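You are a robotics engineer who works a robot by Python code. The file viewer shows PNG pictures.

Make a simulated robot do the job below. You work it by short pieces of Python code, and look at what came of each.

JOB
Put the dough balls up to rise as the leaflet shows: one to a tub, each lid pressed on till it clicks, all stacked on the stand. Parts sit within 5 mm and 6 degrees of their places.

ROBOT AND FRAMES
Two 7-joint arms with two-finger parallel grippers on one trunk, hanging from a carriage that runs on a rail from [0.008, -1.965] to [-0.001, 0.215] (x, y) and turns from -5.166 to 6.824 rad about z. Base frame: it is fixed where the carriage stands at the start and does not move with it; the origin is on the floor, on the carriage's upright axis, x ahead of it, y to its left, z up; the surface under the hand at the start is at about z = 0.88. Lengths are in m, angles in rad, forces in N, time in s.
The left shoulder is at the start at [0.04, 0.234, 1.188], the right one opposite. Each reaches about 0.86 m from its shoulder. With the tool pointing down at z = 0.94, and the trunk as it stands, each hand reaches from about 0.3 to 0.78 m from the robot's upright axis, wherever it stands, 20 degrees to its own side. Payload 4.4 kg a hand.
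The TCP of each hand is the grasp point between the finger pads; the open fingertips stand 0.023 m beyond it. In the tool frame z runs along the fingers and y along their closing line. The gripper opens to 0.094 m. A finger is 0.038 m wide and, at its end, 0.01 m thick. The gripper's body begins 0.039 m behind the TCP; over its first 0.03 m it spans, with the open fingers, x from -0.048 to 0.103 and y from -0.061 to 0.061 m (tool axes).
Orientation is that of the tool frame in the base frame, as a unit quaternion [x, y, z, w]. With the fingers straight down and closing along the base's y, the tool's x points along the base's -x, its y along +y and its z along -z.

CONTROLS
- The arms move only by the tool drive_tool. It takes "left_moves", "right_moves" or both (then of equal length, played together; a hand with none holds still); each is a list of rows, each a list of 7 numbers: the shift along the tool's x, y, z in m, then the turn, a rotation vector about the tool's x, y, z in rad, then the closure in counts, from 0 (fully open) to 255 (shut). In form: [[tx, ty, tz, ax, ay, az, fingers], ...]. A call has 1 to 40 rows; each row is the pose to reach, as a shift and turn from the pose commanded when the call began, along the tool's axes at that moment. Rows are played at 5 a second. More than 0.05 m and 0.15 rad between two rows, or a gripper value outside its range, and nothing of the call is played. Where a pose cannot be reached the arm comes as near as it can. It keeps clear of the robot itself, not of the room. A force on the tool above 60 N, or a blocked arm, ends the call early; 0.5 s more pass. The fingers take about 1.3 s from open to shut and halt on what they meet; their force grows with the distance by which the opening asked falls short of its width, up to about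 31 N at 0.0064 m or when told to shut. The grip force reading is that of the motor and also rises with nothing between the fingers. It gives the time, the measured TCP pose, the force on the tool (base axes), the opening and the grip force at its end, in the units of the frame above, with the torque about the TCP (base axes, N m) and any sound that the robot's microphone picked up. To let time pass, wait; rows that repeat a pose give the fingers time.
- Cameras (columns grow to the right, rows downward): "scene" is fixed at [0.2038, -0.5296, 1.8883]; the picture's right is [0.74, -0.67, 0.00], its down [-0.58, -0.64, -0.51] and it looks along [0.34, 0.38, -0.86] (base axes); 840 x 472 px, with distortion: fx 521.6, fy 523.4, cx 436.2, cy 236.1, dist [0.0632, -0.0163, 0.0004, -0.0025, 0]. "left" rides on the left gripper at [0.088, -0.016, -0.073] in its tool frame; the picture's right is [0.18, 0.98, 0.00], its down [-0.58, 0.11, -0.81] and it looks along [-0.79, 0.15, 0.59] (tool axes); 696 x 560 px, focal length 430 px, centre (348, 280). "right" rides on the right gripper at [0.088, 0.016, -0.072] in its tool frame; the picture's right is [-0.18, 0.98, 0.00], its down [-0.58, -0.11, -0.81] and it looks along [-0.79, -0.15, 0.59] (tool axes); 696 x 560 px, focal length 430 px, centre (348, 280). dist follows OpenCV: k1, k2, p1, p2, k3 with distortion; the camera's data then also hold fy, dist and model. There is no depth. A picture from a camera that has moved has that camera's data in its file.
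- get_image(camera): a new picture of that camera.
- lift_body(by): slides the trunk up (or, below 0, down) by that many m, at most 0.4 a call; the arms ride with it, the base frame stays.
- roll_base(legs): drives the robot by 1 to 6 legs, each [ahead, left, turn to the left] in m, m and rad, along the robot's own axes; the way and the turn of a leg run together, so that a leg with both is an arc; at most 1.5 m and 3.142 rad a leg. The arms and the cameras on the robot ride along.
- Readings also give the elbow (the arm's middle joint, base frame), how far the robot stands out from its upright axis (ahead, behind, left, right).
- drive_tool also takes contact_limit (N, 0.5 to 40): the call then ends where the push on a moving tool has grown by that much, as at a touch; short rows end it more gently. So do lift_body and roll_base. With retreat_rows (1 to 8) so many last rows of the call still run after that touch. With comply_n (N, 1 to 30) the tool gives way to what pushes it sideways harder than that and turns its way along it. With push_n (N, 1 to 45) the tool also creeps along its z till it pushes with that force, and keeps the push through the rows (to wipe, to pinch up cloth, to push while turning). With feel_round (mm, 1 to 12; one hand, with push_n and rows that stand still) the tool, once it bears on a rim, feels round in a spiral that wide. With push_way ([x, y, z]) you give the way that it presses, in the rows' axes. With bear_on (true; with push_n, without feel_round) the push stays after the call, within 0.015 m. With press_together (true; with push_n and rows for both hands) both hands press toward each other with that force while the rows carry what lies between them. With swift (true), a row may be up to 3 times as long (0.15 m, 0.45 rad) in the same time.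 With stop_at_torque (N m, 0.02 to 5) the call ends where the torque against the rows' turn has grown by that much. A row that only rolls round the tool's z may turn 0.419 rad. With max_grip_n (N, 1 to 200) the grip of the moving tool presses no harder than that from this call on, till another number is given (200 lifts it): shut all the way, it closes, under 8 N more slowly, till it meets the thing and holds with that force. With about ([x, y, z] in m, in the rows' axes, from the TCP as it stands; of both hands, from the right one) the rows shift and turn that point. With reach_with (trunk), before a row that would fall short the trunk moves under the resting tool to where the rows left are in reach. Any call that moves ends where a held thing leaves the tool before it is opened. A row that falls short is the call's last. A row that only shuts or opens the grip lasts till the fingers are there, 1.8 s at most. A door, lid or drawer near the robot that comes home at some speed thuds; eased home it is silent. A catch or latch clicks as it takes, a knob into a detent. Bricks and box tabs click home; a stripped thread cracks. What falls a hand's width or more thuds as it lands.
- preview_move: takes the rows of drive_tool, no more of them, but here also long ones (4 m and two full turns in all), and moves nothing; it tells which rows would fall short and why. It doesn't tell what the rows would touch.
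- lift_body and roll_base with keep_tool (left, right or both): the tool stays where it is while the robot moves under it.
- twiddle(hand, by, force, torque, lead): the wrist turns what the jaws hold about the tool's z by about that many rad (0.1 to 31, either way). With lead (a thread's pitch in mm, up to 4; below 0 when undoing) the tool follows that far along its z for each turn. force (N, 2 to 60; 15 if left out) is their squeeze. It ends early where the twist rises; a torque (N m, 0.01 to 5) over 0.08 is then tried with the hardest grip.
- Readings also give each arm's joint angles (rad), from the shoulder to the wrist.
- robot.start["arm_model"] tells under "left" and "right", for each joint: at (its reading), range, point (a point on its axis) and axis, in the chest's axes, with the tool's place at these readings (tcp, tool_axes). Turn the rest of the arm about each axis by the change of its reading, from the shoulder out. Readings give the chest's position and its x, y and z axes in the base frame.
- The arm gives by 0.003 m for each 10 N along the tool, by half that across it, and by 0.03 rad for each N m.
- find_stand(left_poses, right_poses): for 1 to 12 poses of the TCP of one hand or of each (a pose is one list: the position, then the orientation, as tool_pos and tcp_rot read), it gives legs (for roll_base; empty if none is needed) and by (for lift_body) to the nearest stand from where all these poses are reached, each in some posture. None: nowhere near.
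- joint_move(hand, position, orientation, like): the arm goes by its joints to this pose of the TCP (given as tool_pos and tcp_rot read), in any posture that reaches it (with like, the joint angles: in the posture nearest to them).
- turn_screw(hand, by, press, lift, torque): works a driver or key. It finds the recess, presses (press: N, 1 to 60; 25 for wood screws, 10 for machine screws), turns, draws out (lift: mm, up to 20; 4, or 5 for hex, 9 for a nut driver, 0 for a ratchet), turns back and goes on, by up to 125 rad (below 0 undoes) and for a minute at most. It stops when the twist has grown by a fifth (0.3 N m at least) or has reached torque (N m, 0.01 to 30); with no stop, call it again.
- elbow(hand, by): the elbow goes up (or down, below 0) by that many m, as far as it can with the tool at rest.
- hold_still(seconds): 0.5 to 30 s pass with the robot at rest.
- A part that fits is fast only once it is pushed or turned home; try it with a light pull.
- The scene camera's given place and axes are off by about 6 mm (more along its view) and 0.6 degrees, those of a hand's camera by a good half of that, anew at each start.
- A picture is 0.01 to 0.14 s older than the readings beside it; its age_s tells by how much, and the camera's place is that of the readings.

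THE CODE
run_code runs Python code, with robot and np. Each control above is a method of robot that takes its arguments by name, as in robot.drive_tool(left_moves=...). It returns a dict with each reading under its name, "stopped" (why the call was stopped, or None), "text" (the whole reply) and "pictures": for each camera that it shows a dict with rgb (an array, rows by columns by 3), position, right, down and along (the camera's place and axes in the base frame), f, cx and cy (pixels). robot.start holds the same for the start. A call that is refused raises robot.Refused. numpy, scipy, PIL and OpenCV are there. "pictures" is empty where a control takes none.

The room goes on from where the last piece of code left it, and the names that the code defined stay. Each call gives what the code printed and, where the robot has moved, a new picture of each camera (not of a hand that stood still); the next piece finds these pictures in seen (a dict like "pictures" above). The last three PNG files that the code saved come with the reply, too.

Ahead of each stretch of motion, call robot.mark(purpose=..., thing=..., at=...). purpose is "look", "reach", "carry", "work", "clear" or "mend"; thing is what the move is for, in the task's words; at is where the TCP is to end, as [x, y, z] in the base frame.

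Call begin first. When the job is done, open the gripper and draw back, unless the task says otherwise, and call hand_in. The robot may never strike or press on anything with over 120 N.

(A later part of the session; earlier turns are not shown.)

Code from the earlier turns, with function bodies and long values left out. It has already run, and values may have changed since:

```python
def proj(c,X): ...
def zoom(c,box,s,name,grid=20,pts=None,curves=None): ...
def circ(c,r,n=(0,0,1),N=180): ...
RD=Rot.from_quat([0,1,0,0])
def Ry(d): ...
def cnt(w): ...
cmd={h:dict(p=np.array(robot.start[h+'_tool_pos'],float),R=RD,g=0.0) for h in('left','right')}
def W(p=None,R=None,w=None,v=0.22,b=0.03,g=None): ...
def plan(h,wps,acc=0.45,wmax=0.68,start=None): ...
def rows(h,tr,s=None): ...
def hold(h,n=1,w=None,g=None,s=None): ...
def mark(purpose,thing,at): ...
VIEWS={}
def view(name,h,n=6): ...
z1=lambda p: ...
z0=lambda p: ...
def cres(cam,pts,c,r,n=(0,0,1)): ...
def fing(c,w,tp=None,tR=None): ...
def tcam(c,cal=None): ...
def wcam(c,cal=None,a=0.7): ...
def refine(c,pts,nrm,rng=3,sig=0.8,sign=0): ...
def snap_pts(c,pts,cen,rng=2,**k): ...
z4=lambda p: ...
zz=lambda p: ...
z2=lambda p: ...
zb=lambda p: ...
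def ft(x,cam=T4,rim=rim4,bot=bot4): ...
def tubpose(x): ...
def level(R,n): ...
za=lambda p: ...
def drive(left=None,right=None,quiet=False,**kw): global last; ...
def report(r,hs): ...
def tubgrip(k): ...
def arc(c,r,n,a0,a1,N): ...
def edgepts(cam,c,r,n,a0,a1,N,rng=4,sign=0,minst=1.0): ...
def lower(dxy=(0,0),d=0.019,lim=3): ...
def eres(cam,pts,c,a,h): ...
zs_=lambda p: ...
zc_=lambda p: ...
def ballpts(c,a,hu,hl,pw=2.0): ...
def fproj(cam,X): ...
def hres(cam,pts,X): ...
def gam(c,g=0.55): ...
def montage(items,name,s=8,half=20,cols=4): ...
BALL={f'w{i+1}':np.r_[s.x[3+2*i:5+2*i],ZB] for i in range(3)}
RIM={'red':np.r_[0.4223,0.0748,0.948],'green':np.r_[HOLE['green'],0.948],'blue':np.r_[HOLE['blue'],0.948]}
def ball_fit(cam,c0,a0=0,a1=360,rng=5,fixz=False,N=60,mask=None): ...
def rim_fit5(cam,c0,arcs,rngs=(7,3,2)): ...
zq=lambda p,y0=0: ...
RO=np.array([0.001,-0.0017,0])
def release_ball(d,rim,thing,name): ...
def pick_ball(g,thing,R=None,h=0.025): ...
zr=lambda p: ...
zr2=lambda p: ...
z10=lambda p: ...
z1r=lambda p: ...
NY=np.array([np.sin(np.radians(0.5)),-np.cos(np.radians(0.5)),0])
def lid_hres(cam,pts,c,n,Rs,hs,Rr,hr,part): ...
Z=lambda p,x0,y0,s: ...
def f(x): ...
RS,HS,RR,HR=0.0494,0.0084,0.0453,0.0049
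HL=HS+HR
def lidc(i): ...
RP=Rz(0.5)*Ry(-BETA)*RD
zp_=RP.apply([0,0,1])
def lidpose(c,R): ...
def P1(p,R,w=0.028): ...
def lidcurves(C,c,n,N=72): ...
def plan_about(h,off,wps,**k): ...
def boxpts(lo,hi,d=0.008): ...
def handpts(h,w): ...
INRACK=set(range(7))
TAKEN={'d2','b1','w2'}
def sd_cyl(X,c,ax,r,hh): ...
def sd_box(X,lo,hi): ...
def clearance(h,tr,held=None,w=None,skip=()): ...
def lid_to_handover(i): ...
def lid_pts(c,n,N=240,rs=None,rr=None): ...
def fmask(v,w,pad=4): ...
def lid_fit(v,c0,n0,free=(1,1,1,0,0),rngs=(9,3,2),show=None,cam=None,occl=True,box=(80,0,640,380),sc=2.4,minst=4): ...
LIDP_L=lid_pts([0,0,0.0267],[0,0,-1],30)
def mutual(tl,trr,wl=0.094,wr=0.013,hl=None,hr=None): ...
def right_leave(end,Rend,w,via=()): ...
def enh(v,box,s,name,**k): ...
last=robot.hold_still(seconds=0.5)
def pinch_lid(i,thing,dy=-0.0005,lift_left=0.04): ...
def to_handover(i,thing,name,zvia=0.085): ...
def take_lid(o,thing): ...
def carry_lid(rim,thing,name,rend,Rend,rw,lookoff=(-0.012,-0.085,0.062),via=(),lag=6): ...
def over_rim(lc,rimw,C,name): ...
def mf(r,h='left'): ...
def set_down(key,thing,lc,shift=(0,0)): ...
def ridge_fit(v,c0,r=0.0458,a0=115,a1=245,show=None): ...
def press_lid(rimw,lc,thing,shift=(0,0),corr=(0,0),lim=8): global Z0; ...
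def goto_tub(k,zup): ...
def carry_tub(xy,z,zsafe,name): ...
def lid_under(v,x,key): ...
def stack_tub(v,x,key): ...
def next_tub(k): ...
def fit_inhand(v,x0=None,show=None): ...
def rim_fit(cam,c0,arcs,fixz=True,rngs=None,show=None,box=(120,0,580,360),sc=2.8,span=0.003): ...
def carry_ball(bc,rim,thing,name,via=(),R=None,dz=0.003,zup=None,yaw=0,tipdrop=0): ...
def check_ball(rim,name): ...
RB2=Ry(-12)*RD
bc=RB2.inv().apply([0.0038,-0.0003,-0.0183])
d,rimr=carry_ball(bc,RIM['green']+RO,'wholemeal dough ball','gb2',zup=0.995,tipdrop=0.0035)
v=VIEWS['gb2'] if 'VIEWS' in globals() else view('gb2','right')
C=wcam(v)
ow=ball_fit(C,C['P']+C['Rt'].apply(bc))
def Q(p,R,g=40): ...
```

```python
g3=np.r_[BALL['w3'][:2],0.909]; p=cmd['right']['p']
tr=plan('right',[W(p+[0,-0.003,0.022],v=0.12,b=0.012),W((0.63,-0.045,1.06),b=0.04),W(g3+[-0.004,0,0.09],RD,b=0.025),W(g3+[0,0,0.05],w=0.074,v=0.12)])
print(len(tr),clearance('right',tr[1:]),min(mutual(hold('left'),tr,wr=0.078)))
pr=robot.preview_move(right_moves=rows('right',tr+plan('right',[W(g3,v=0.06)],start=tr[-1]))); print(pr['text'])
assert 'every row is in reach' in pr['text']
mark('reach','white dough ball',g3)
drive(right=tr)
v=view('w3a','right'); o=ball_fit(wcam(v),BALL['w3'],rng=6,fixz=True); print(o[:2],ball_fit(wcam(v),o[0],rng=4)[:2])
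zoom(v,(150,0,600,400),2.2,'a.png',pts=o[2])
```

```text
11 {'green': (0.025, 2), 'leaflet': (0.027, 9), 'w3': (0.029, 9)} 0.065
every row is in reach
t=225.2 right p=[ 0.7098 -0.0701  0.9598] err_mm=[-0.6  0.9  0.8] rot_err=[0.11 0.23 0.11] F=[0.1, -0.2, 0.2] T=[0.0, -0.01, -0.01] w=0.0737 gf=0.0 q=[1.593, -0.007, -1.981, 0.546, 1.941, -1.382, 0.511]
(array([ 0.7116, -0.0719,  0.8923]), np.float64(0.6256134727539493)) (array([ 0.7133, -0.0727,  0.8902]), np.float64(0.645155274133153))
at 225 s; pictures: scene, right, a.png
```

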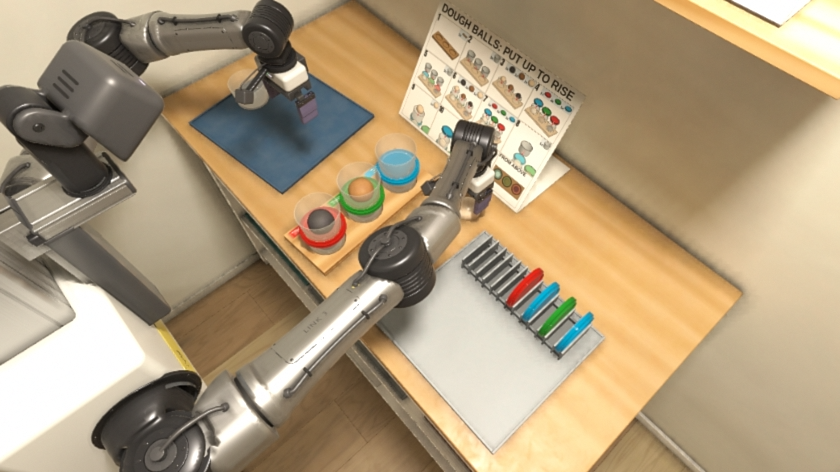

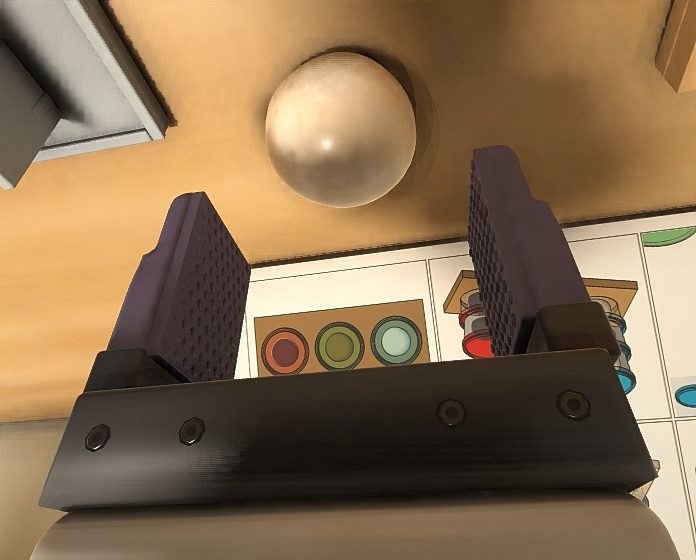

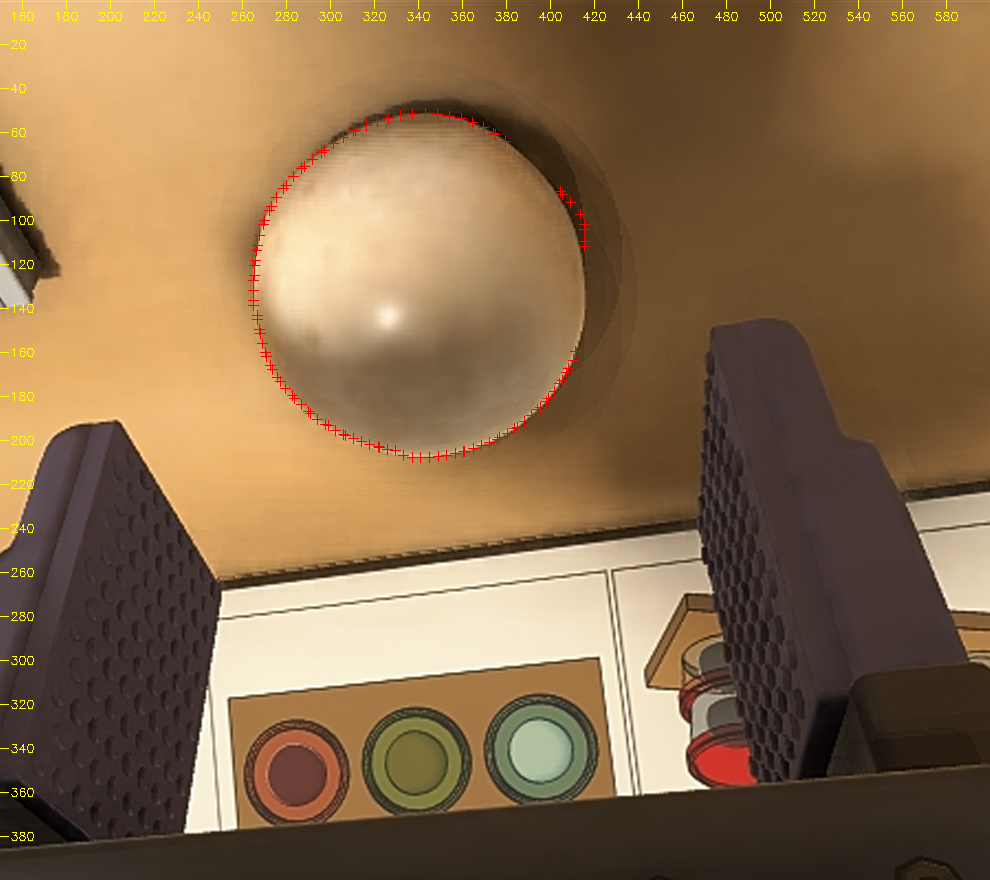

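```python
g3=np.array([0.7118,-0.0725,0.909])
bc=pick_ball(g3,'white dough ball'); TAKEN.add('w3')
assert 0.052<last['right_gripper_width']<0.057 and np.hypot(*bc[:2])<0.004
d,rimr=carry_ball(bc,RIM['blue']+RO,'white dough ball','bw3',zup=1.04)
print(d)
```

```text
t=228.4 right p=[ 0.7108 -0.0724  0.908 ] err_mm=[-1.   0.1 -1. ] rot_err=[0.23 0.23 0.11] F=[-0.6, -0.7, 0.0] T=[0.0, 0.01, -0.02] w=0.0551 gf=7.0 q=[1.492, -0.058, -1.965, 0.412, 1.904, -1.344, 0.447]
ball in hand (array([-0.001 , -0.0002,  0.0177]), np.float64(0.7993806215008837))
{'blue': (0.018, 8), 'leaflet': (0.025, 0)} 0.073
t=231.4 right p=[0.6428 0.0941 1.035 ] err_mm=[-1.9  0.5 -0.2] rot_err=[0.23 0.23 0.11] F=[0.1, -0.5, -1.3] T=[0.03, 0.04, 0.0] w=0.0551 gf=7.5 q=[1.726, -0.241, -1.944, 0.6, 2.0, -1.47, 0.791]
rim (array([0.6451, 0.0926, 1.0092]), 0.31, 44) ball [0.645  0.0937 1.0176] in hand (array([-0.001 , -0.0002,  0.0175]), np.float64(0.7136418467461129))
[ 0.0001 -0.0011]
at 231 s; pictures: scene, right, a.png
```

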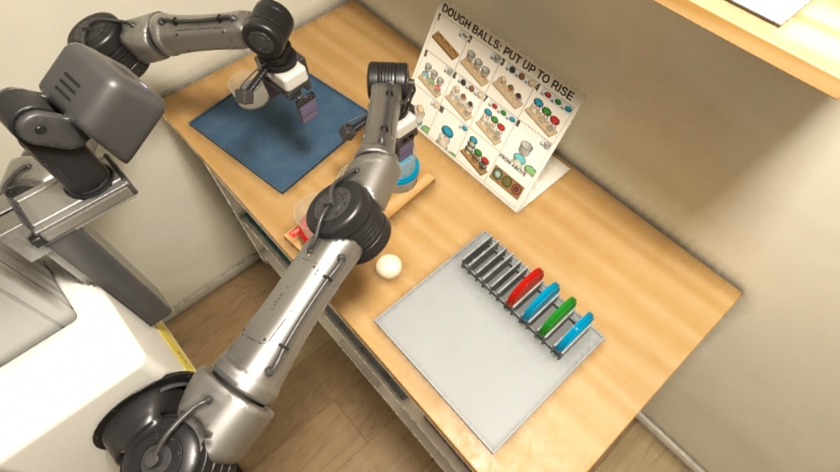

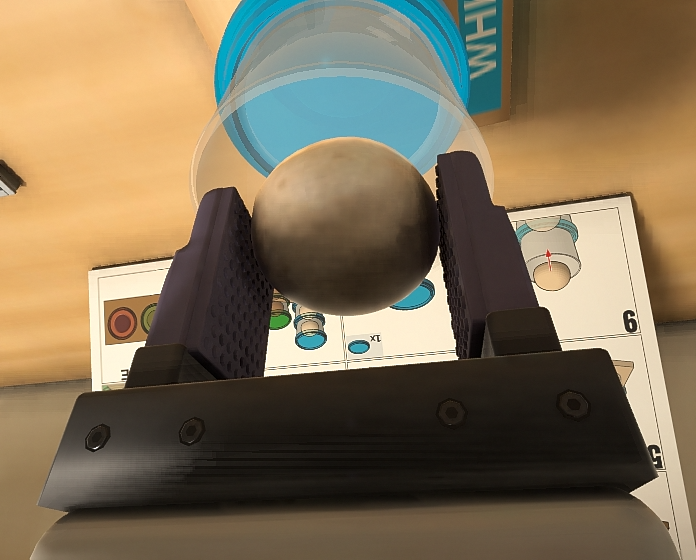

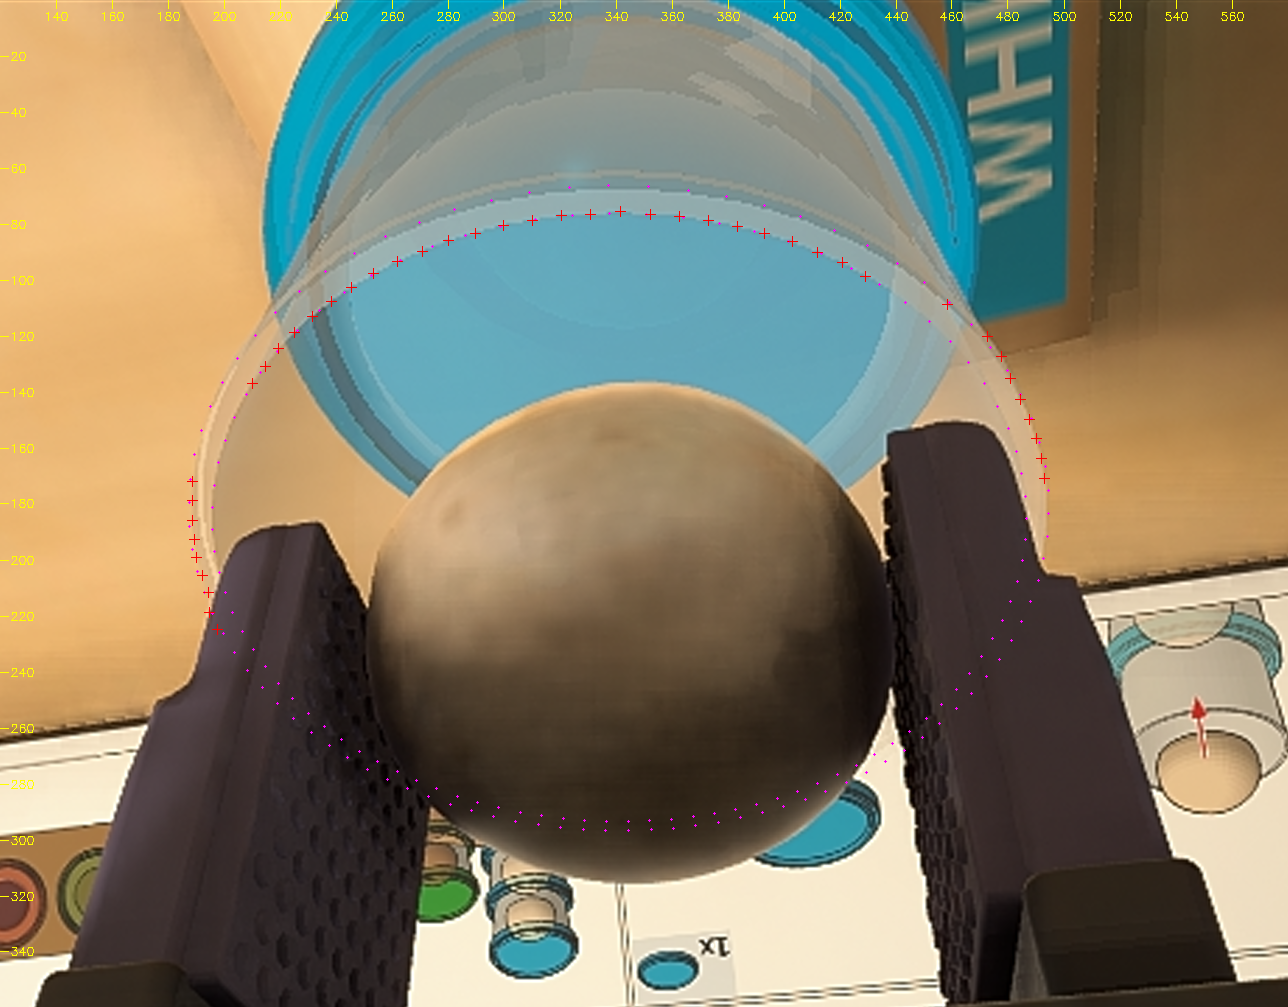

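```python
r_,b_=release_ball(np.zeros(2),rimr,'white dough ball','bw3r')
print([ (i,lidc(i)) for i in INRACK], RP.as_rotvec(), zp_)
```

```text
t=232.4 right p=[0.6429 0.0942 1.035 ] err_mm=[-1.8  0.6 -0.2] rot_err=[0.23 0.23 0.11] F=[-0.4, -0.6, 0.5] T=[0.01, -0.03, -0.01] w=0.0779 gf=0.1 q=[1.726, -0.241, -1.944, 0.6, 2.0, -1.47, 0.791]
rim (array([0.6445, 0.0938, 1.0088]), 0.52, 48) ball (array([0.6454, 0.0939, 0.9658]), np.float64(0.26088564312985674)) ball-tub mm [0.8 0.1]
[(0, array([ 0.6426, -0.4359,  0.937 ])), (1, array([ 0.6423, -0.3935,  0.937 ])), (2, array([ 0.6419, -0.3516,  0.937 ])), (3, array([ 0.6415, -0.3094,  0.937 ]))] [-0.011   2.5307  0.0035] [ 0.5736  0.005  -0.8192]
at 232 s; pictures: scene, right, a.png
```

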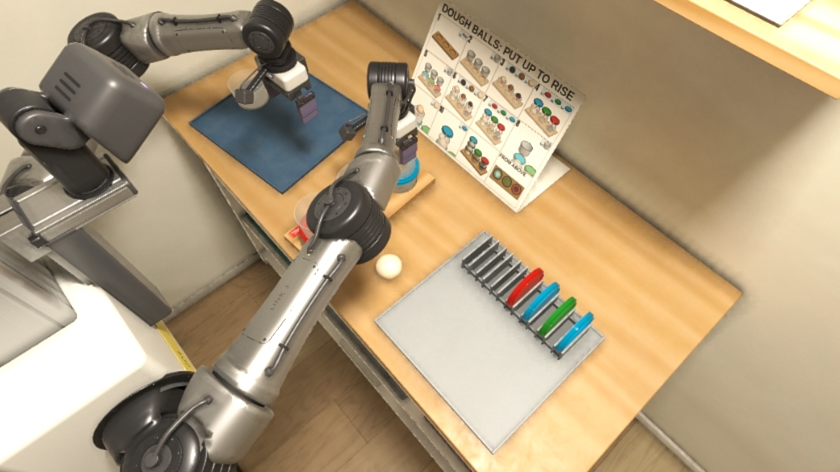

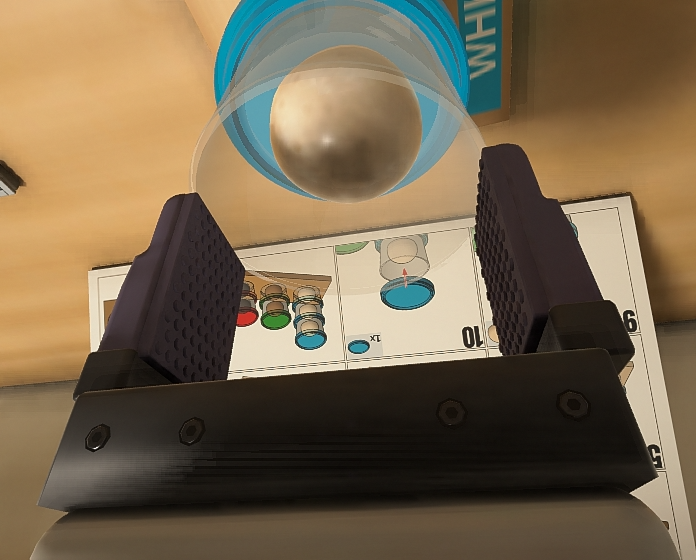

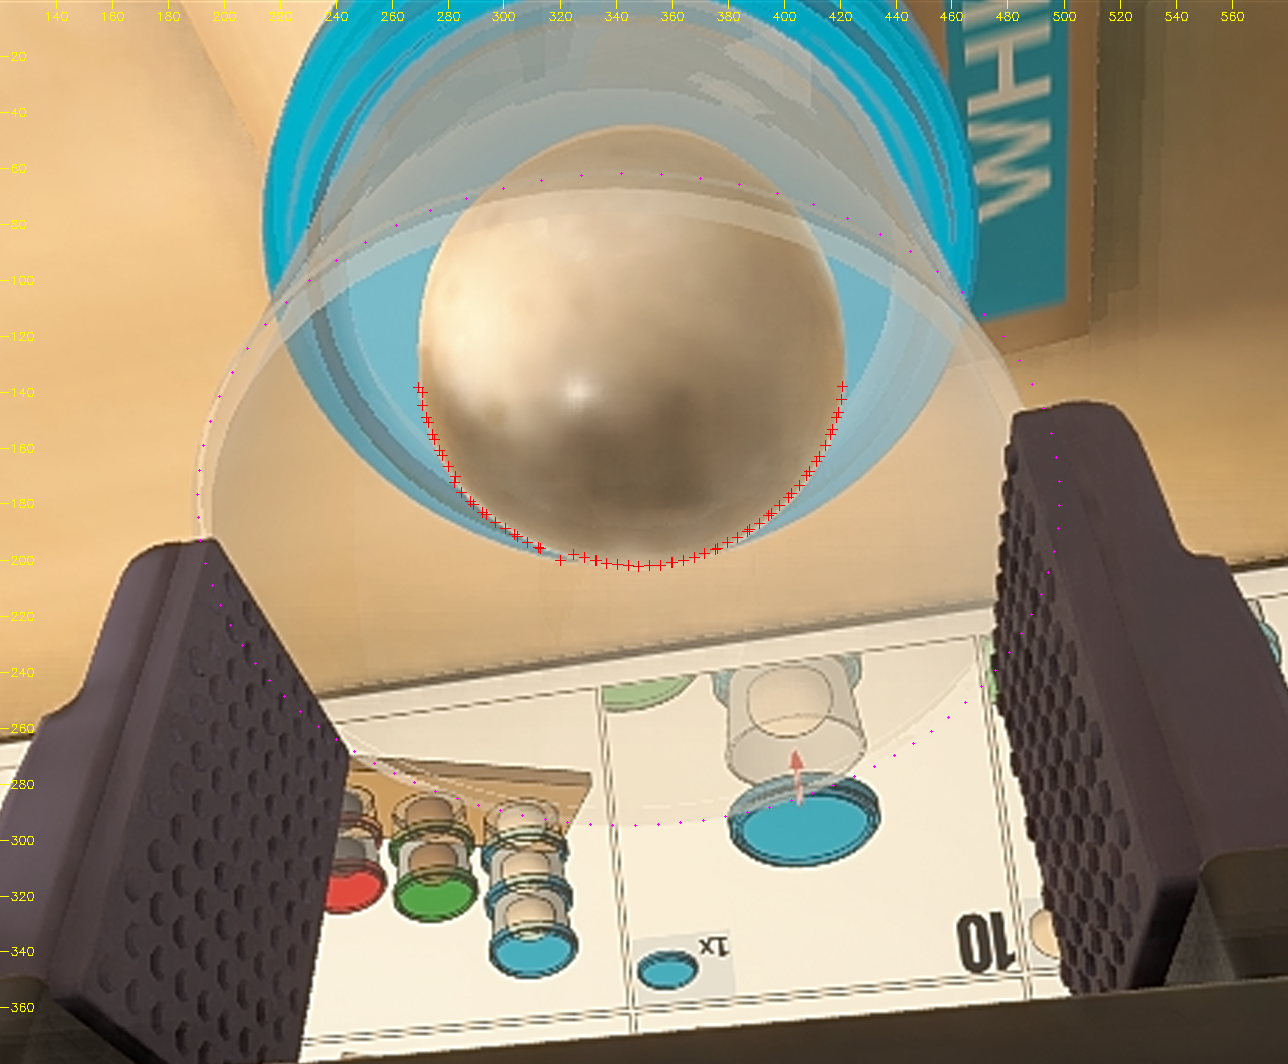

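```python
pre=lambda i: lidpose(lidc(i),RP)-zp_*0.04
p=cmd['right']['p']; e=pre(3); print(e,lidpose(lidc(3),RP))
tr=plan('right',[W(p+[0,-0.004,0.022],v=0.12,b=0.012),W((0.63,-0.03,1.065),b=0.04),W(e+[-0.004,0.03,0.045],RP,w=0.028,b=0.025),W(e,v=0.1)])
print(len(tr),clearance('right',tr[1:]),min(mutual(hold('left'),tr,wr=0.078)))
pr=robot.preview_move(right_moves=rows('right',tr)); print(pr['text'])
assert 'every row is in reach' in pr['text']
mark('reach','red lid',lidpose(lidc(3),RP))
drive(right=tr,max_grip_n=20)
v=view('l3a','right'); C=wcam(v)
zoom(v,(150,0,600,400),2.2,'a.png',curves=[proj(C,circ(lidc(3)+s*NY*HL/2,RS,NY,120)) for s in (-1,1)])
```

```text
[ 0.5894 -0.3099  1.0115] [ 0.6123 -0.3097  0.9788]
14 {'lid2': (0.02, 12), 'lid3': (0.02, 12), 'blue': (0.026, 0)} 0.075
every row is in reach
t=235.7 right p=[ 0.5881 -0.3092  1.0096] err_mm=[-1.3  0.7 -1.9] rot_err=[0.16 0.09 0.15] F=[-0.2, 0.2, 0.6] T=[0.01, 0.01, -0.04] w=0.0277 gf=0.1 q=[1.936, 0.953, -2.145, 1.888, 1.117, -0.902, 1.129]
at 236 s; pictures: scene, right, a.png
```

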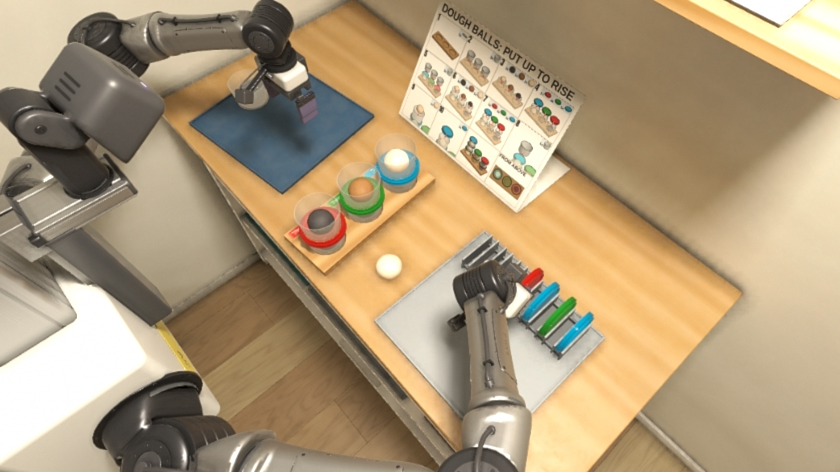

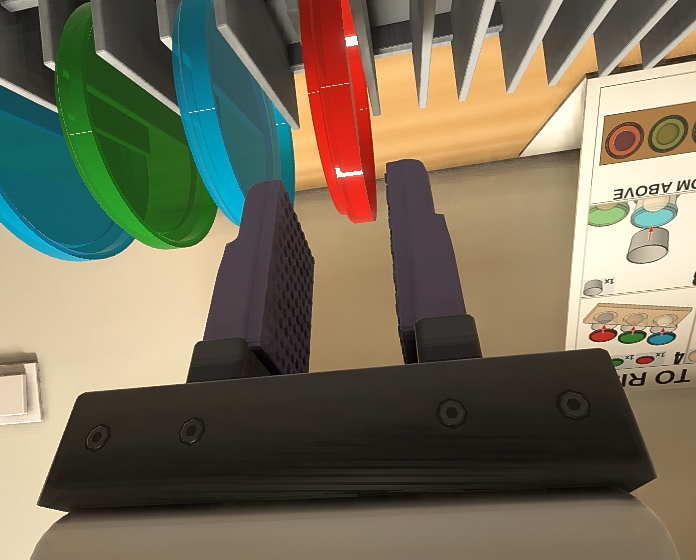

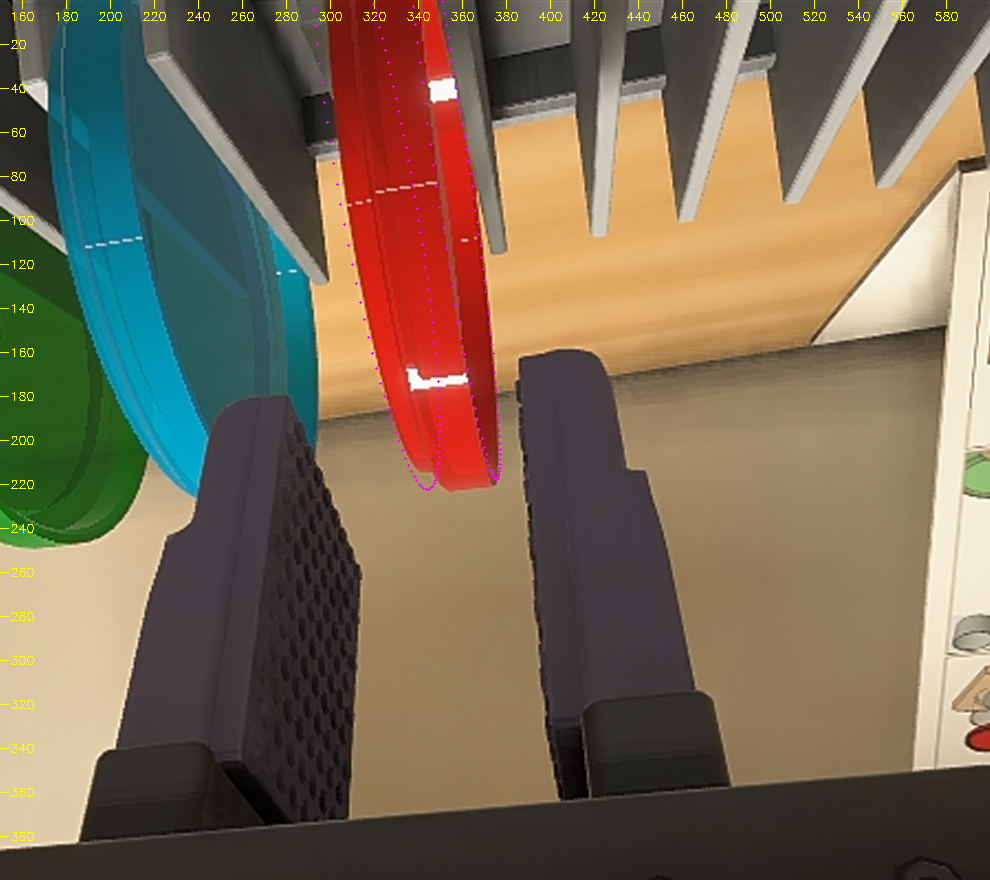

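```python
pinch_lid(3,'red lid',lift_left=0)
o=to_handover(3,'red lid','h3')
```

```text
t=238.2 right p=[ 0.6103 -0.3096  0.9785] err_mm=[-2.   0.6 -0.3] rot_err=[0.19 0.09 0.04] F=[-1.6, 0.5, 0.3] T=[0.0, -0.01, 0.0] w=0.0131 gf=20.4 q=[1.85, 0.902, -2.14, 1.791, 1.084, -0.84, 1.131]
{'lid2': (0.015, 0)}
3 [0.464, 0.462, 0.461, 0.46, 0.455, 0.436, 0.41, 0.38, 0.354, 0.333, 0.309, 0.273, 0.222, 0.177, 0.138, 0.095, 0.058, 0.037, 0.037, 0.033, 0.027, 0.014, 0.006] {}
t=243.3 left p=[ 0.5587 -0.0752  1.0964] err_mm=[-0.5 -1.7  0.4] rot_err=[ 0.   0.  -0.3] F=[0.0, -0.7, -0.1] T=[-0.01, -0.07, -0.01] w=0.0939 gf=0.0 q=[1.665, 0.03, -1.47, 1.222, 1.625, -1.702, 1.283]
t=243.3 right p=[ 0.5087 -0.0785  1.0582] err_mm=[-0.5  0.9 -0.5] rot_err=[ 0.29 -0.21  0.16] F=[-0.5, 0.4, 1.2] T=[-0.01, -0.02, -0.02] w=0.0129 gf=19.9 q=[1.775, 0.426, -2.213, 2.255, -0.157, -1.731, 0.553]
(array([-0.0001,  0.0026,  0.0368,  0.    ,  0.    ]), 0.22, 97) (array([ 0.    ,  0.0025,  0.037 ,  0.0111, -0.0026]), 0.05, 98)
at 243 s; pictures: scene, right, left, a.png
```

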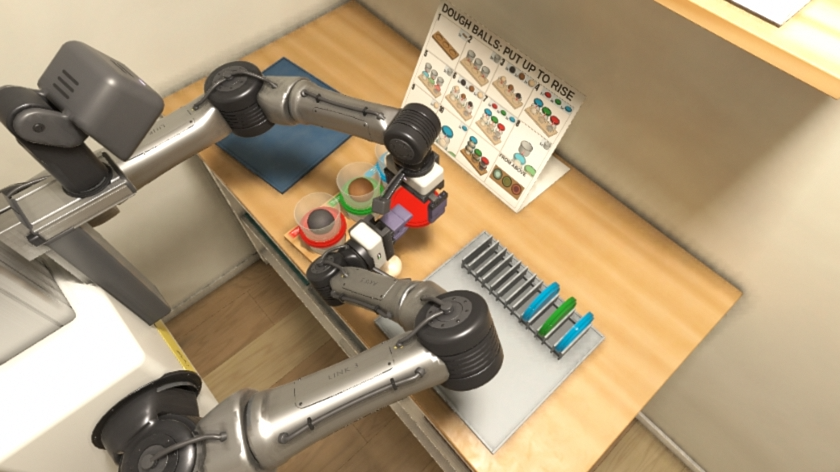

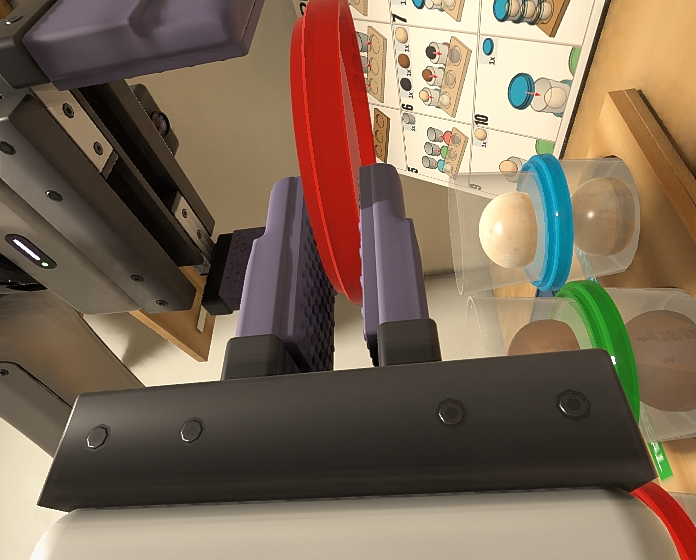

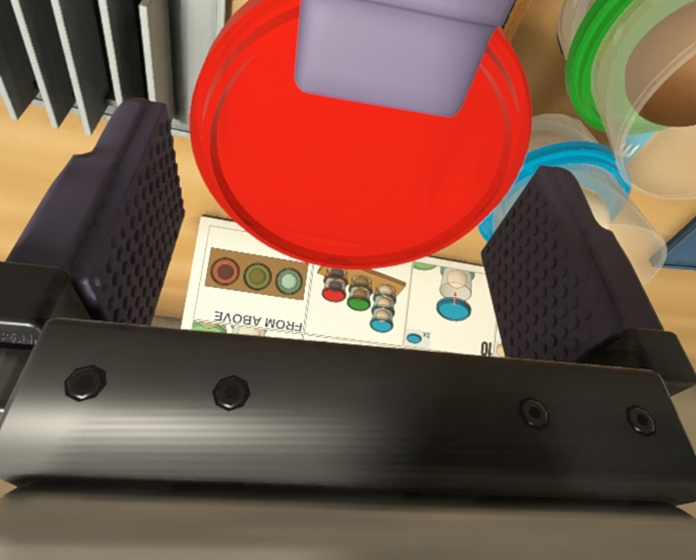

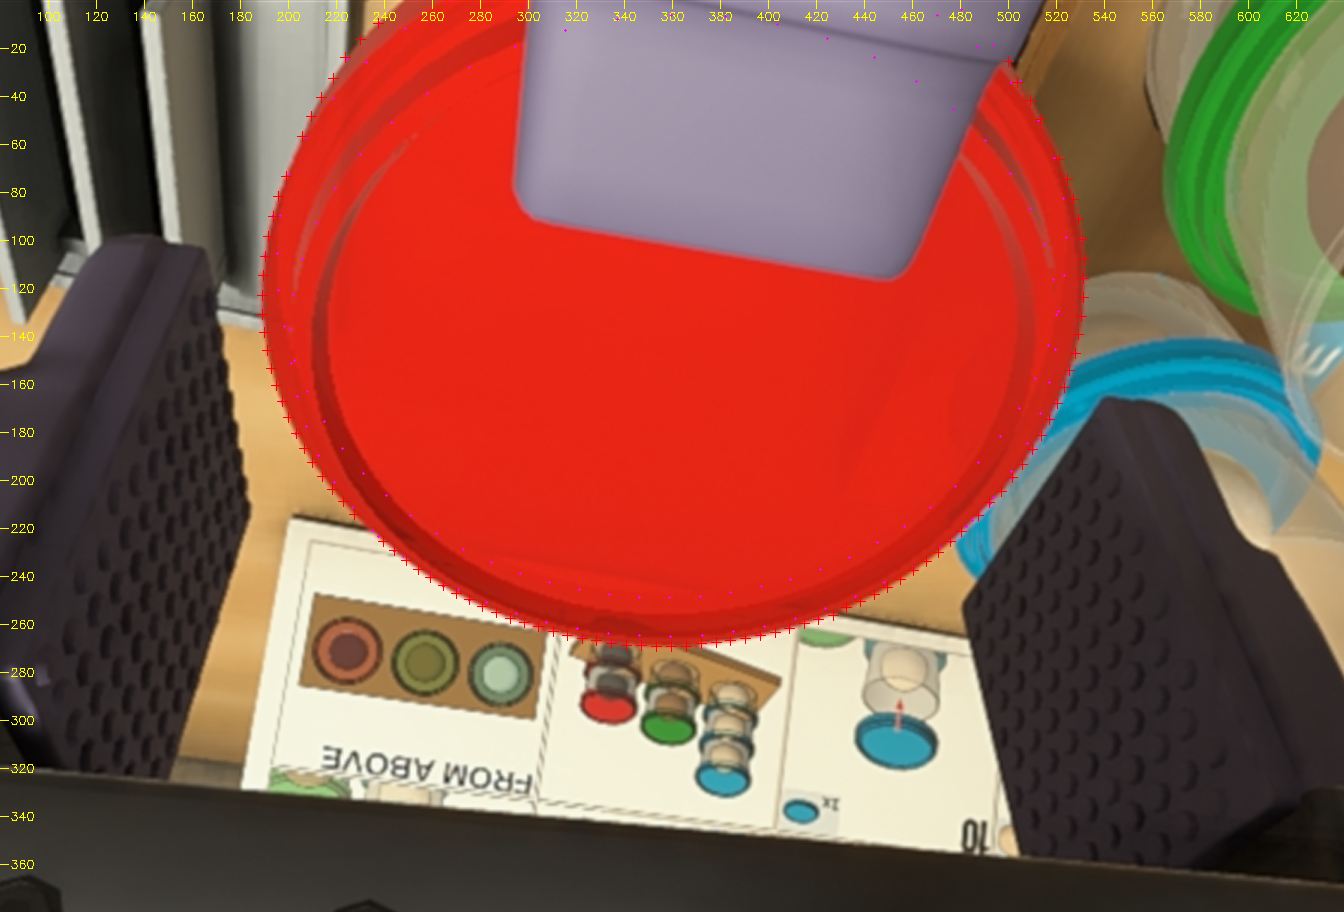

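```python
take_lid(o,'red lid')
```

```text
t=245.0 left p=[ 0.5598 -0.0721  1.0843] err_mm=[ 0.7 -1.2 -0.3] rot_err=[ 0.   0.  -0.3] F=[-0.3, 0.1, -0.3] T=[0.04, 0.0, 0.03] w=0.0939 gf=0.1 q=[1.648, 0.04, -1.477, 1.239, 1.613, -1.688, 1.288]
(array([ 0.0002, -0.0005,  0.0258,  0.    ,  0.    ]), 0.26, 67)
t=245.7 left p=[ 0.5598 -0.0724  1.0845] err_mm=[ 0.7 -1.5 -0.1] rot_err=[ 0.   0.  -0.3] F=[0.6, -1.0, 1.3] T=[0.02, 0.0, -0.04] w=0.0899 gf=18.6 q=[1.649, 0.04, -1.477, 1.237, 1.611, -1.689, 1.288]
at 246 s; pictures: scene, left
```

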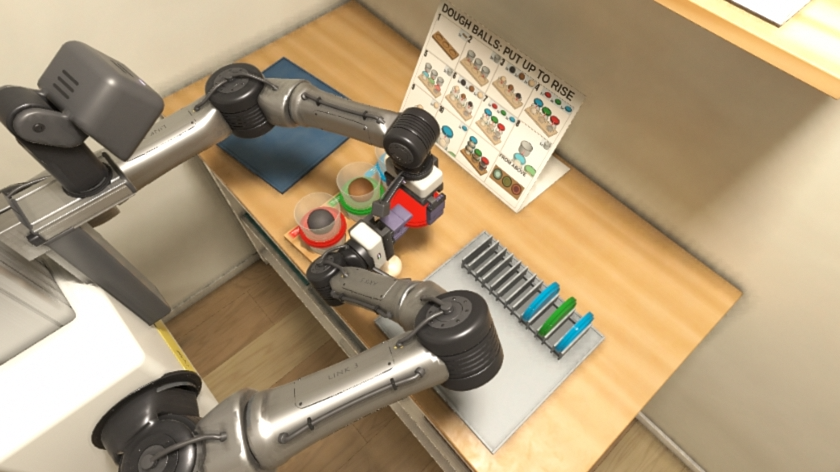

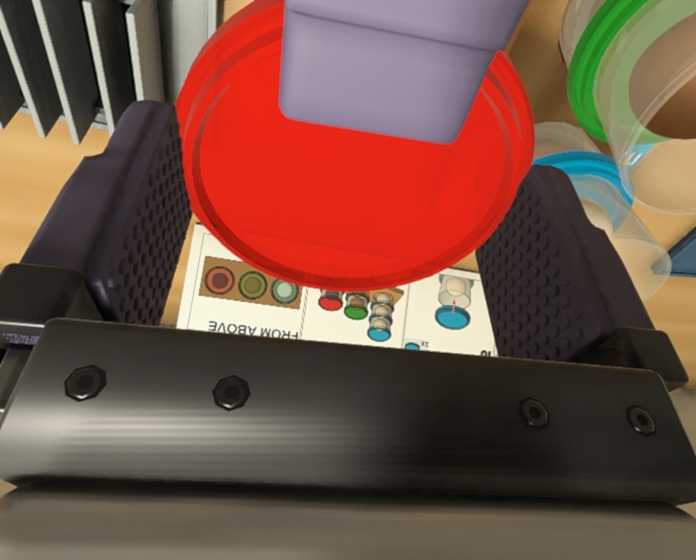

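```python
def dry(rim,rend,Rend,rw,lookoff=(-0.012,-0.085,0.062),via=(),lag=6):
    look=rim+lookoff; trr=right_leave(rend,Rend,rw,via); p=cmd['left']['p']
    wps=[W(look,v=0.15)]
    if look[0]<p[0]-0.08: wps=[W(np.r_[look[:2]+[0.08,0.02],max(look[2]+0.01,1.06)],b=0.04)]+wps
    tl=hold('left',lag)+plan('left',wps)
    m=mutual(tl,trr,0.09,0.028,LIDP_L); print(len(tl),len(trr),clearance('right',trr),clearance('left',tl,LIDP_L),m)
    N=max(len(tl),len(trr)); pr=robot.preview_move(left_moves=rows('left',tl+[tl[-1]]*(N-len(tl))),right_moves=rows('right',trr+[trr[-1]]*(N-len(trr)))); print(pr['text'])
dry(RIM['red'],pre(1),RP,0.028)
dry(RIM['red'],pre(1),RP,0.028,via=[W(pre(1)+[-0.015,0.03,0.025],RP,b=0.02)])
```

```text
14 19 {'lid1': (0.02, 18), 'lid2': (0.02, 17), 'lid0': (0.021, 18)} {'red': (0.029, 13)} [0.007, 0.009, 0.018, 0.031, 0.026, 0.035, 0.057, 0.074, 0.088, 0.11, 0.122, 0.124, 0.137, 0.164, 0.196, 0.228, 0.257, 0.272, 0.277]
every row is in reach
14 20 {'lid1': (0.02, 19), 'lid2': (0.02, 19), 'lid0': (0.021, 19)} {'red': (0.029, 13)} [0.007, 0.009, 0.018, 0.03, 0.024, 0.029, 0.049, 0.07, 0.077, 0.097, 0.107, 0.108, 0.119, 0.146, 0.175, 0.205, 0.229, 0.251, 0.271, 0.277]
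every row is in reach
at 246 s; pictures: scene
```

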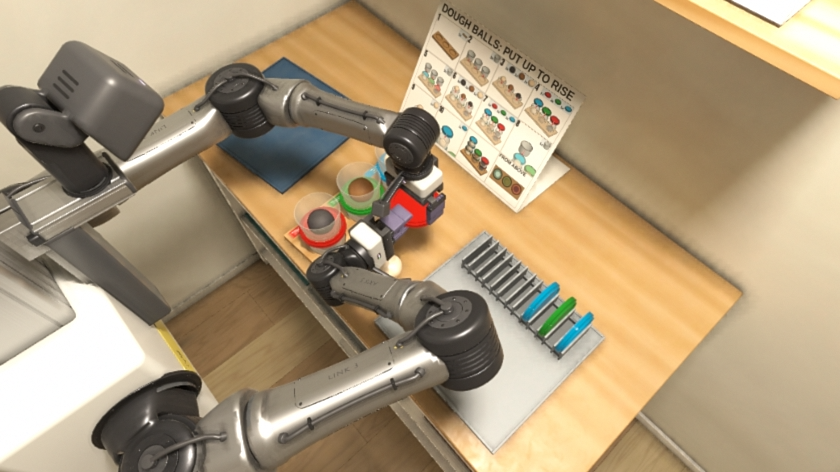

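```python
lc,rimw,C=carry_lid(RIM['red'],'red lid','r2look',pre(1),RP,0.028)
print(lc,rimw)
```

```text
{'lid1': (0.02, 18), 'lid2': (0.02, 17), 'lid0': (0.021, 18)} {'red': (0.029, 13)} [0.007, 0.009, 0.018, 0.031, 0.026, 0.035, 0.057, 0.074, 0.088, 0.11, 0.122, 0.124, 0.137, 0.164, 0.196, 0.228, 0.257, 0.272, 0.277]
t=250.7 left p=[ 0.4097 -0.009   1.071 ] err_mm=[-0.7 -0.8 -0.2] rot_err=[ 0.   0.  -0.3] F=[-0.1, -0.5, 0.2] T=[-0.02, -0.01, 0.01] w=0.0899 gf=18.0 q=[1.632, 0.304, -1.464, 1.95, 1.672, -1.665, 1.737]
t=250.7 right p=[ 0.5884 -0.3924  1.0105] err_mm=[-1.7  1.6 -1. ] rot_err=[ 0.33 -0.27 -0.03] F=[-0.4, -0.2, -0.2] T=[-0.02, 0.0, 0.01] w=0.0281 gf=0.1 q=[1.552, 1.161, -1.63, 1.805, 1.136, -1.021, 0.771]
lid in hand (array([ 0.0004,  0.0001,  0.0259, -0.0066,  0.    ]), 0.02, 71)
rim (array([0.4222, 0.0759, 1.0092]), 0.27, 43) (array([0.4225, 0.0767, 1.0084]), 0.19, 43)
[0.0004 0.0001 0.0259] [0.4222 0.0759 1.0092]
at 251 s; pictures: scene, right, left, a.png
```

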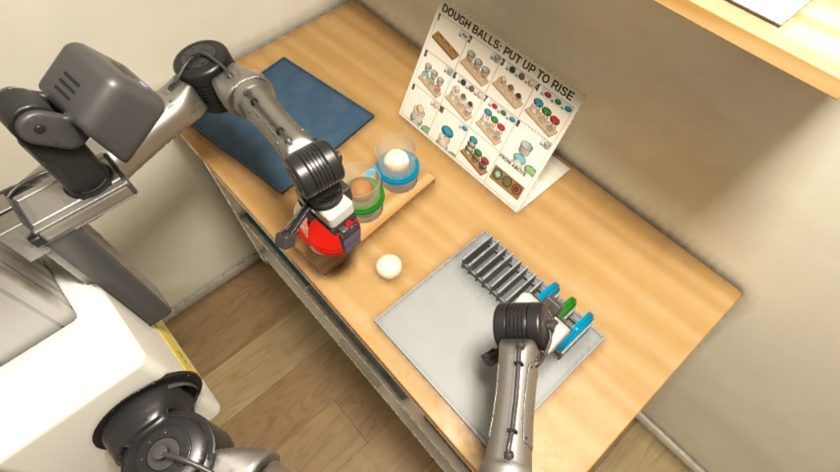

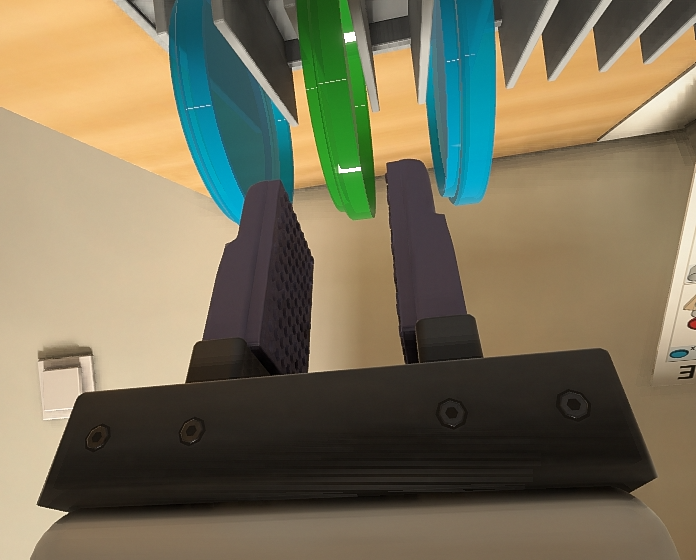

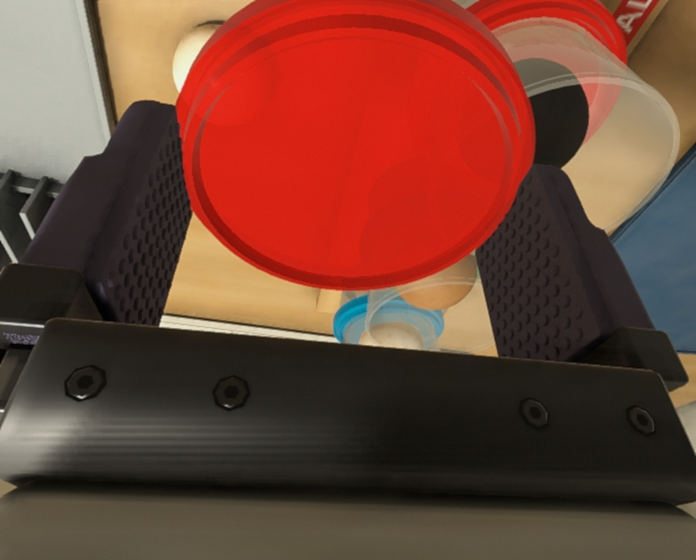

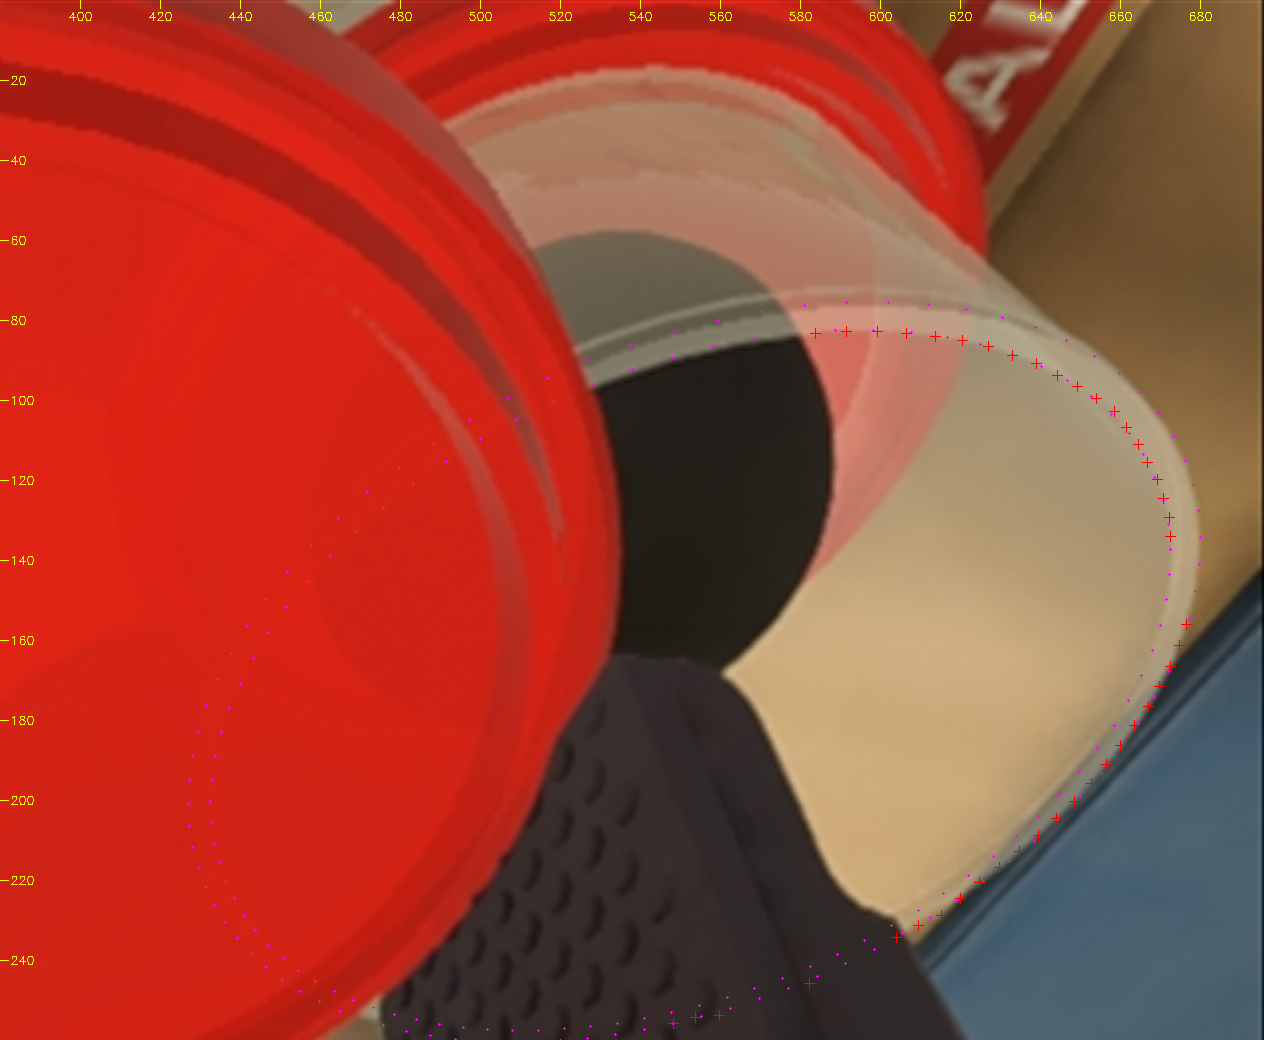

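```python
rimw=np.array([0.4219,0.0762,1.0090])
v=over_rim(lc,rimw,C,'r2over')
zt_=last['left_tool_pos'][2]-rimw[2]
print(ridge_fit(v,[0,0,zt_],a0=130,a1=230,show='b.png'),lc)
```

```text
t=252.5 left p=[0.4213 0.0769 1.046 ] err_mm=[-1.1  0.7  0.5] rot_err=[ 0.   0.  -0.3] F=[-0.8, -0.3, 0.9] T=[-0.01, 0.01, -0.07] w=0.0899 gf=17.6 q=[1.585, 0.538, -1.491, 2.066, 1.623, -1.644, 1.614]
lid world [0.4217 0.0765 1.0198]
(array([ 0.0004, -0.0011,  0.037 ]), np.float64(1.25)) [0.0004 0.0001 0.0259]
at 253 s; pictures: scene, left, c.png, b.png
```

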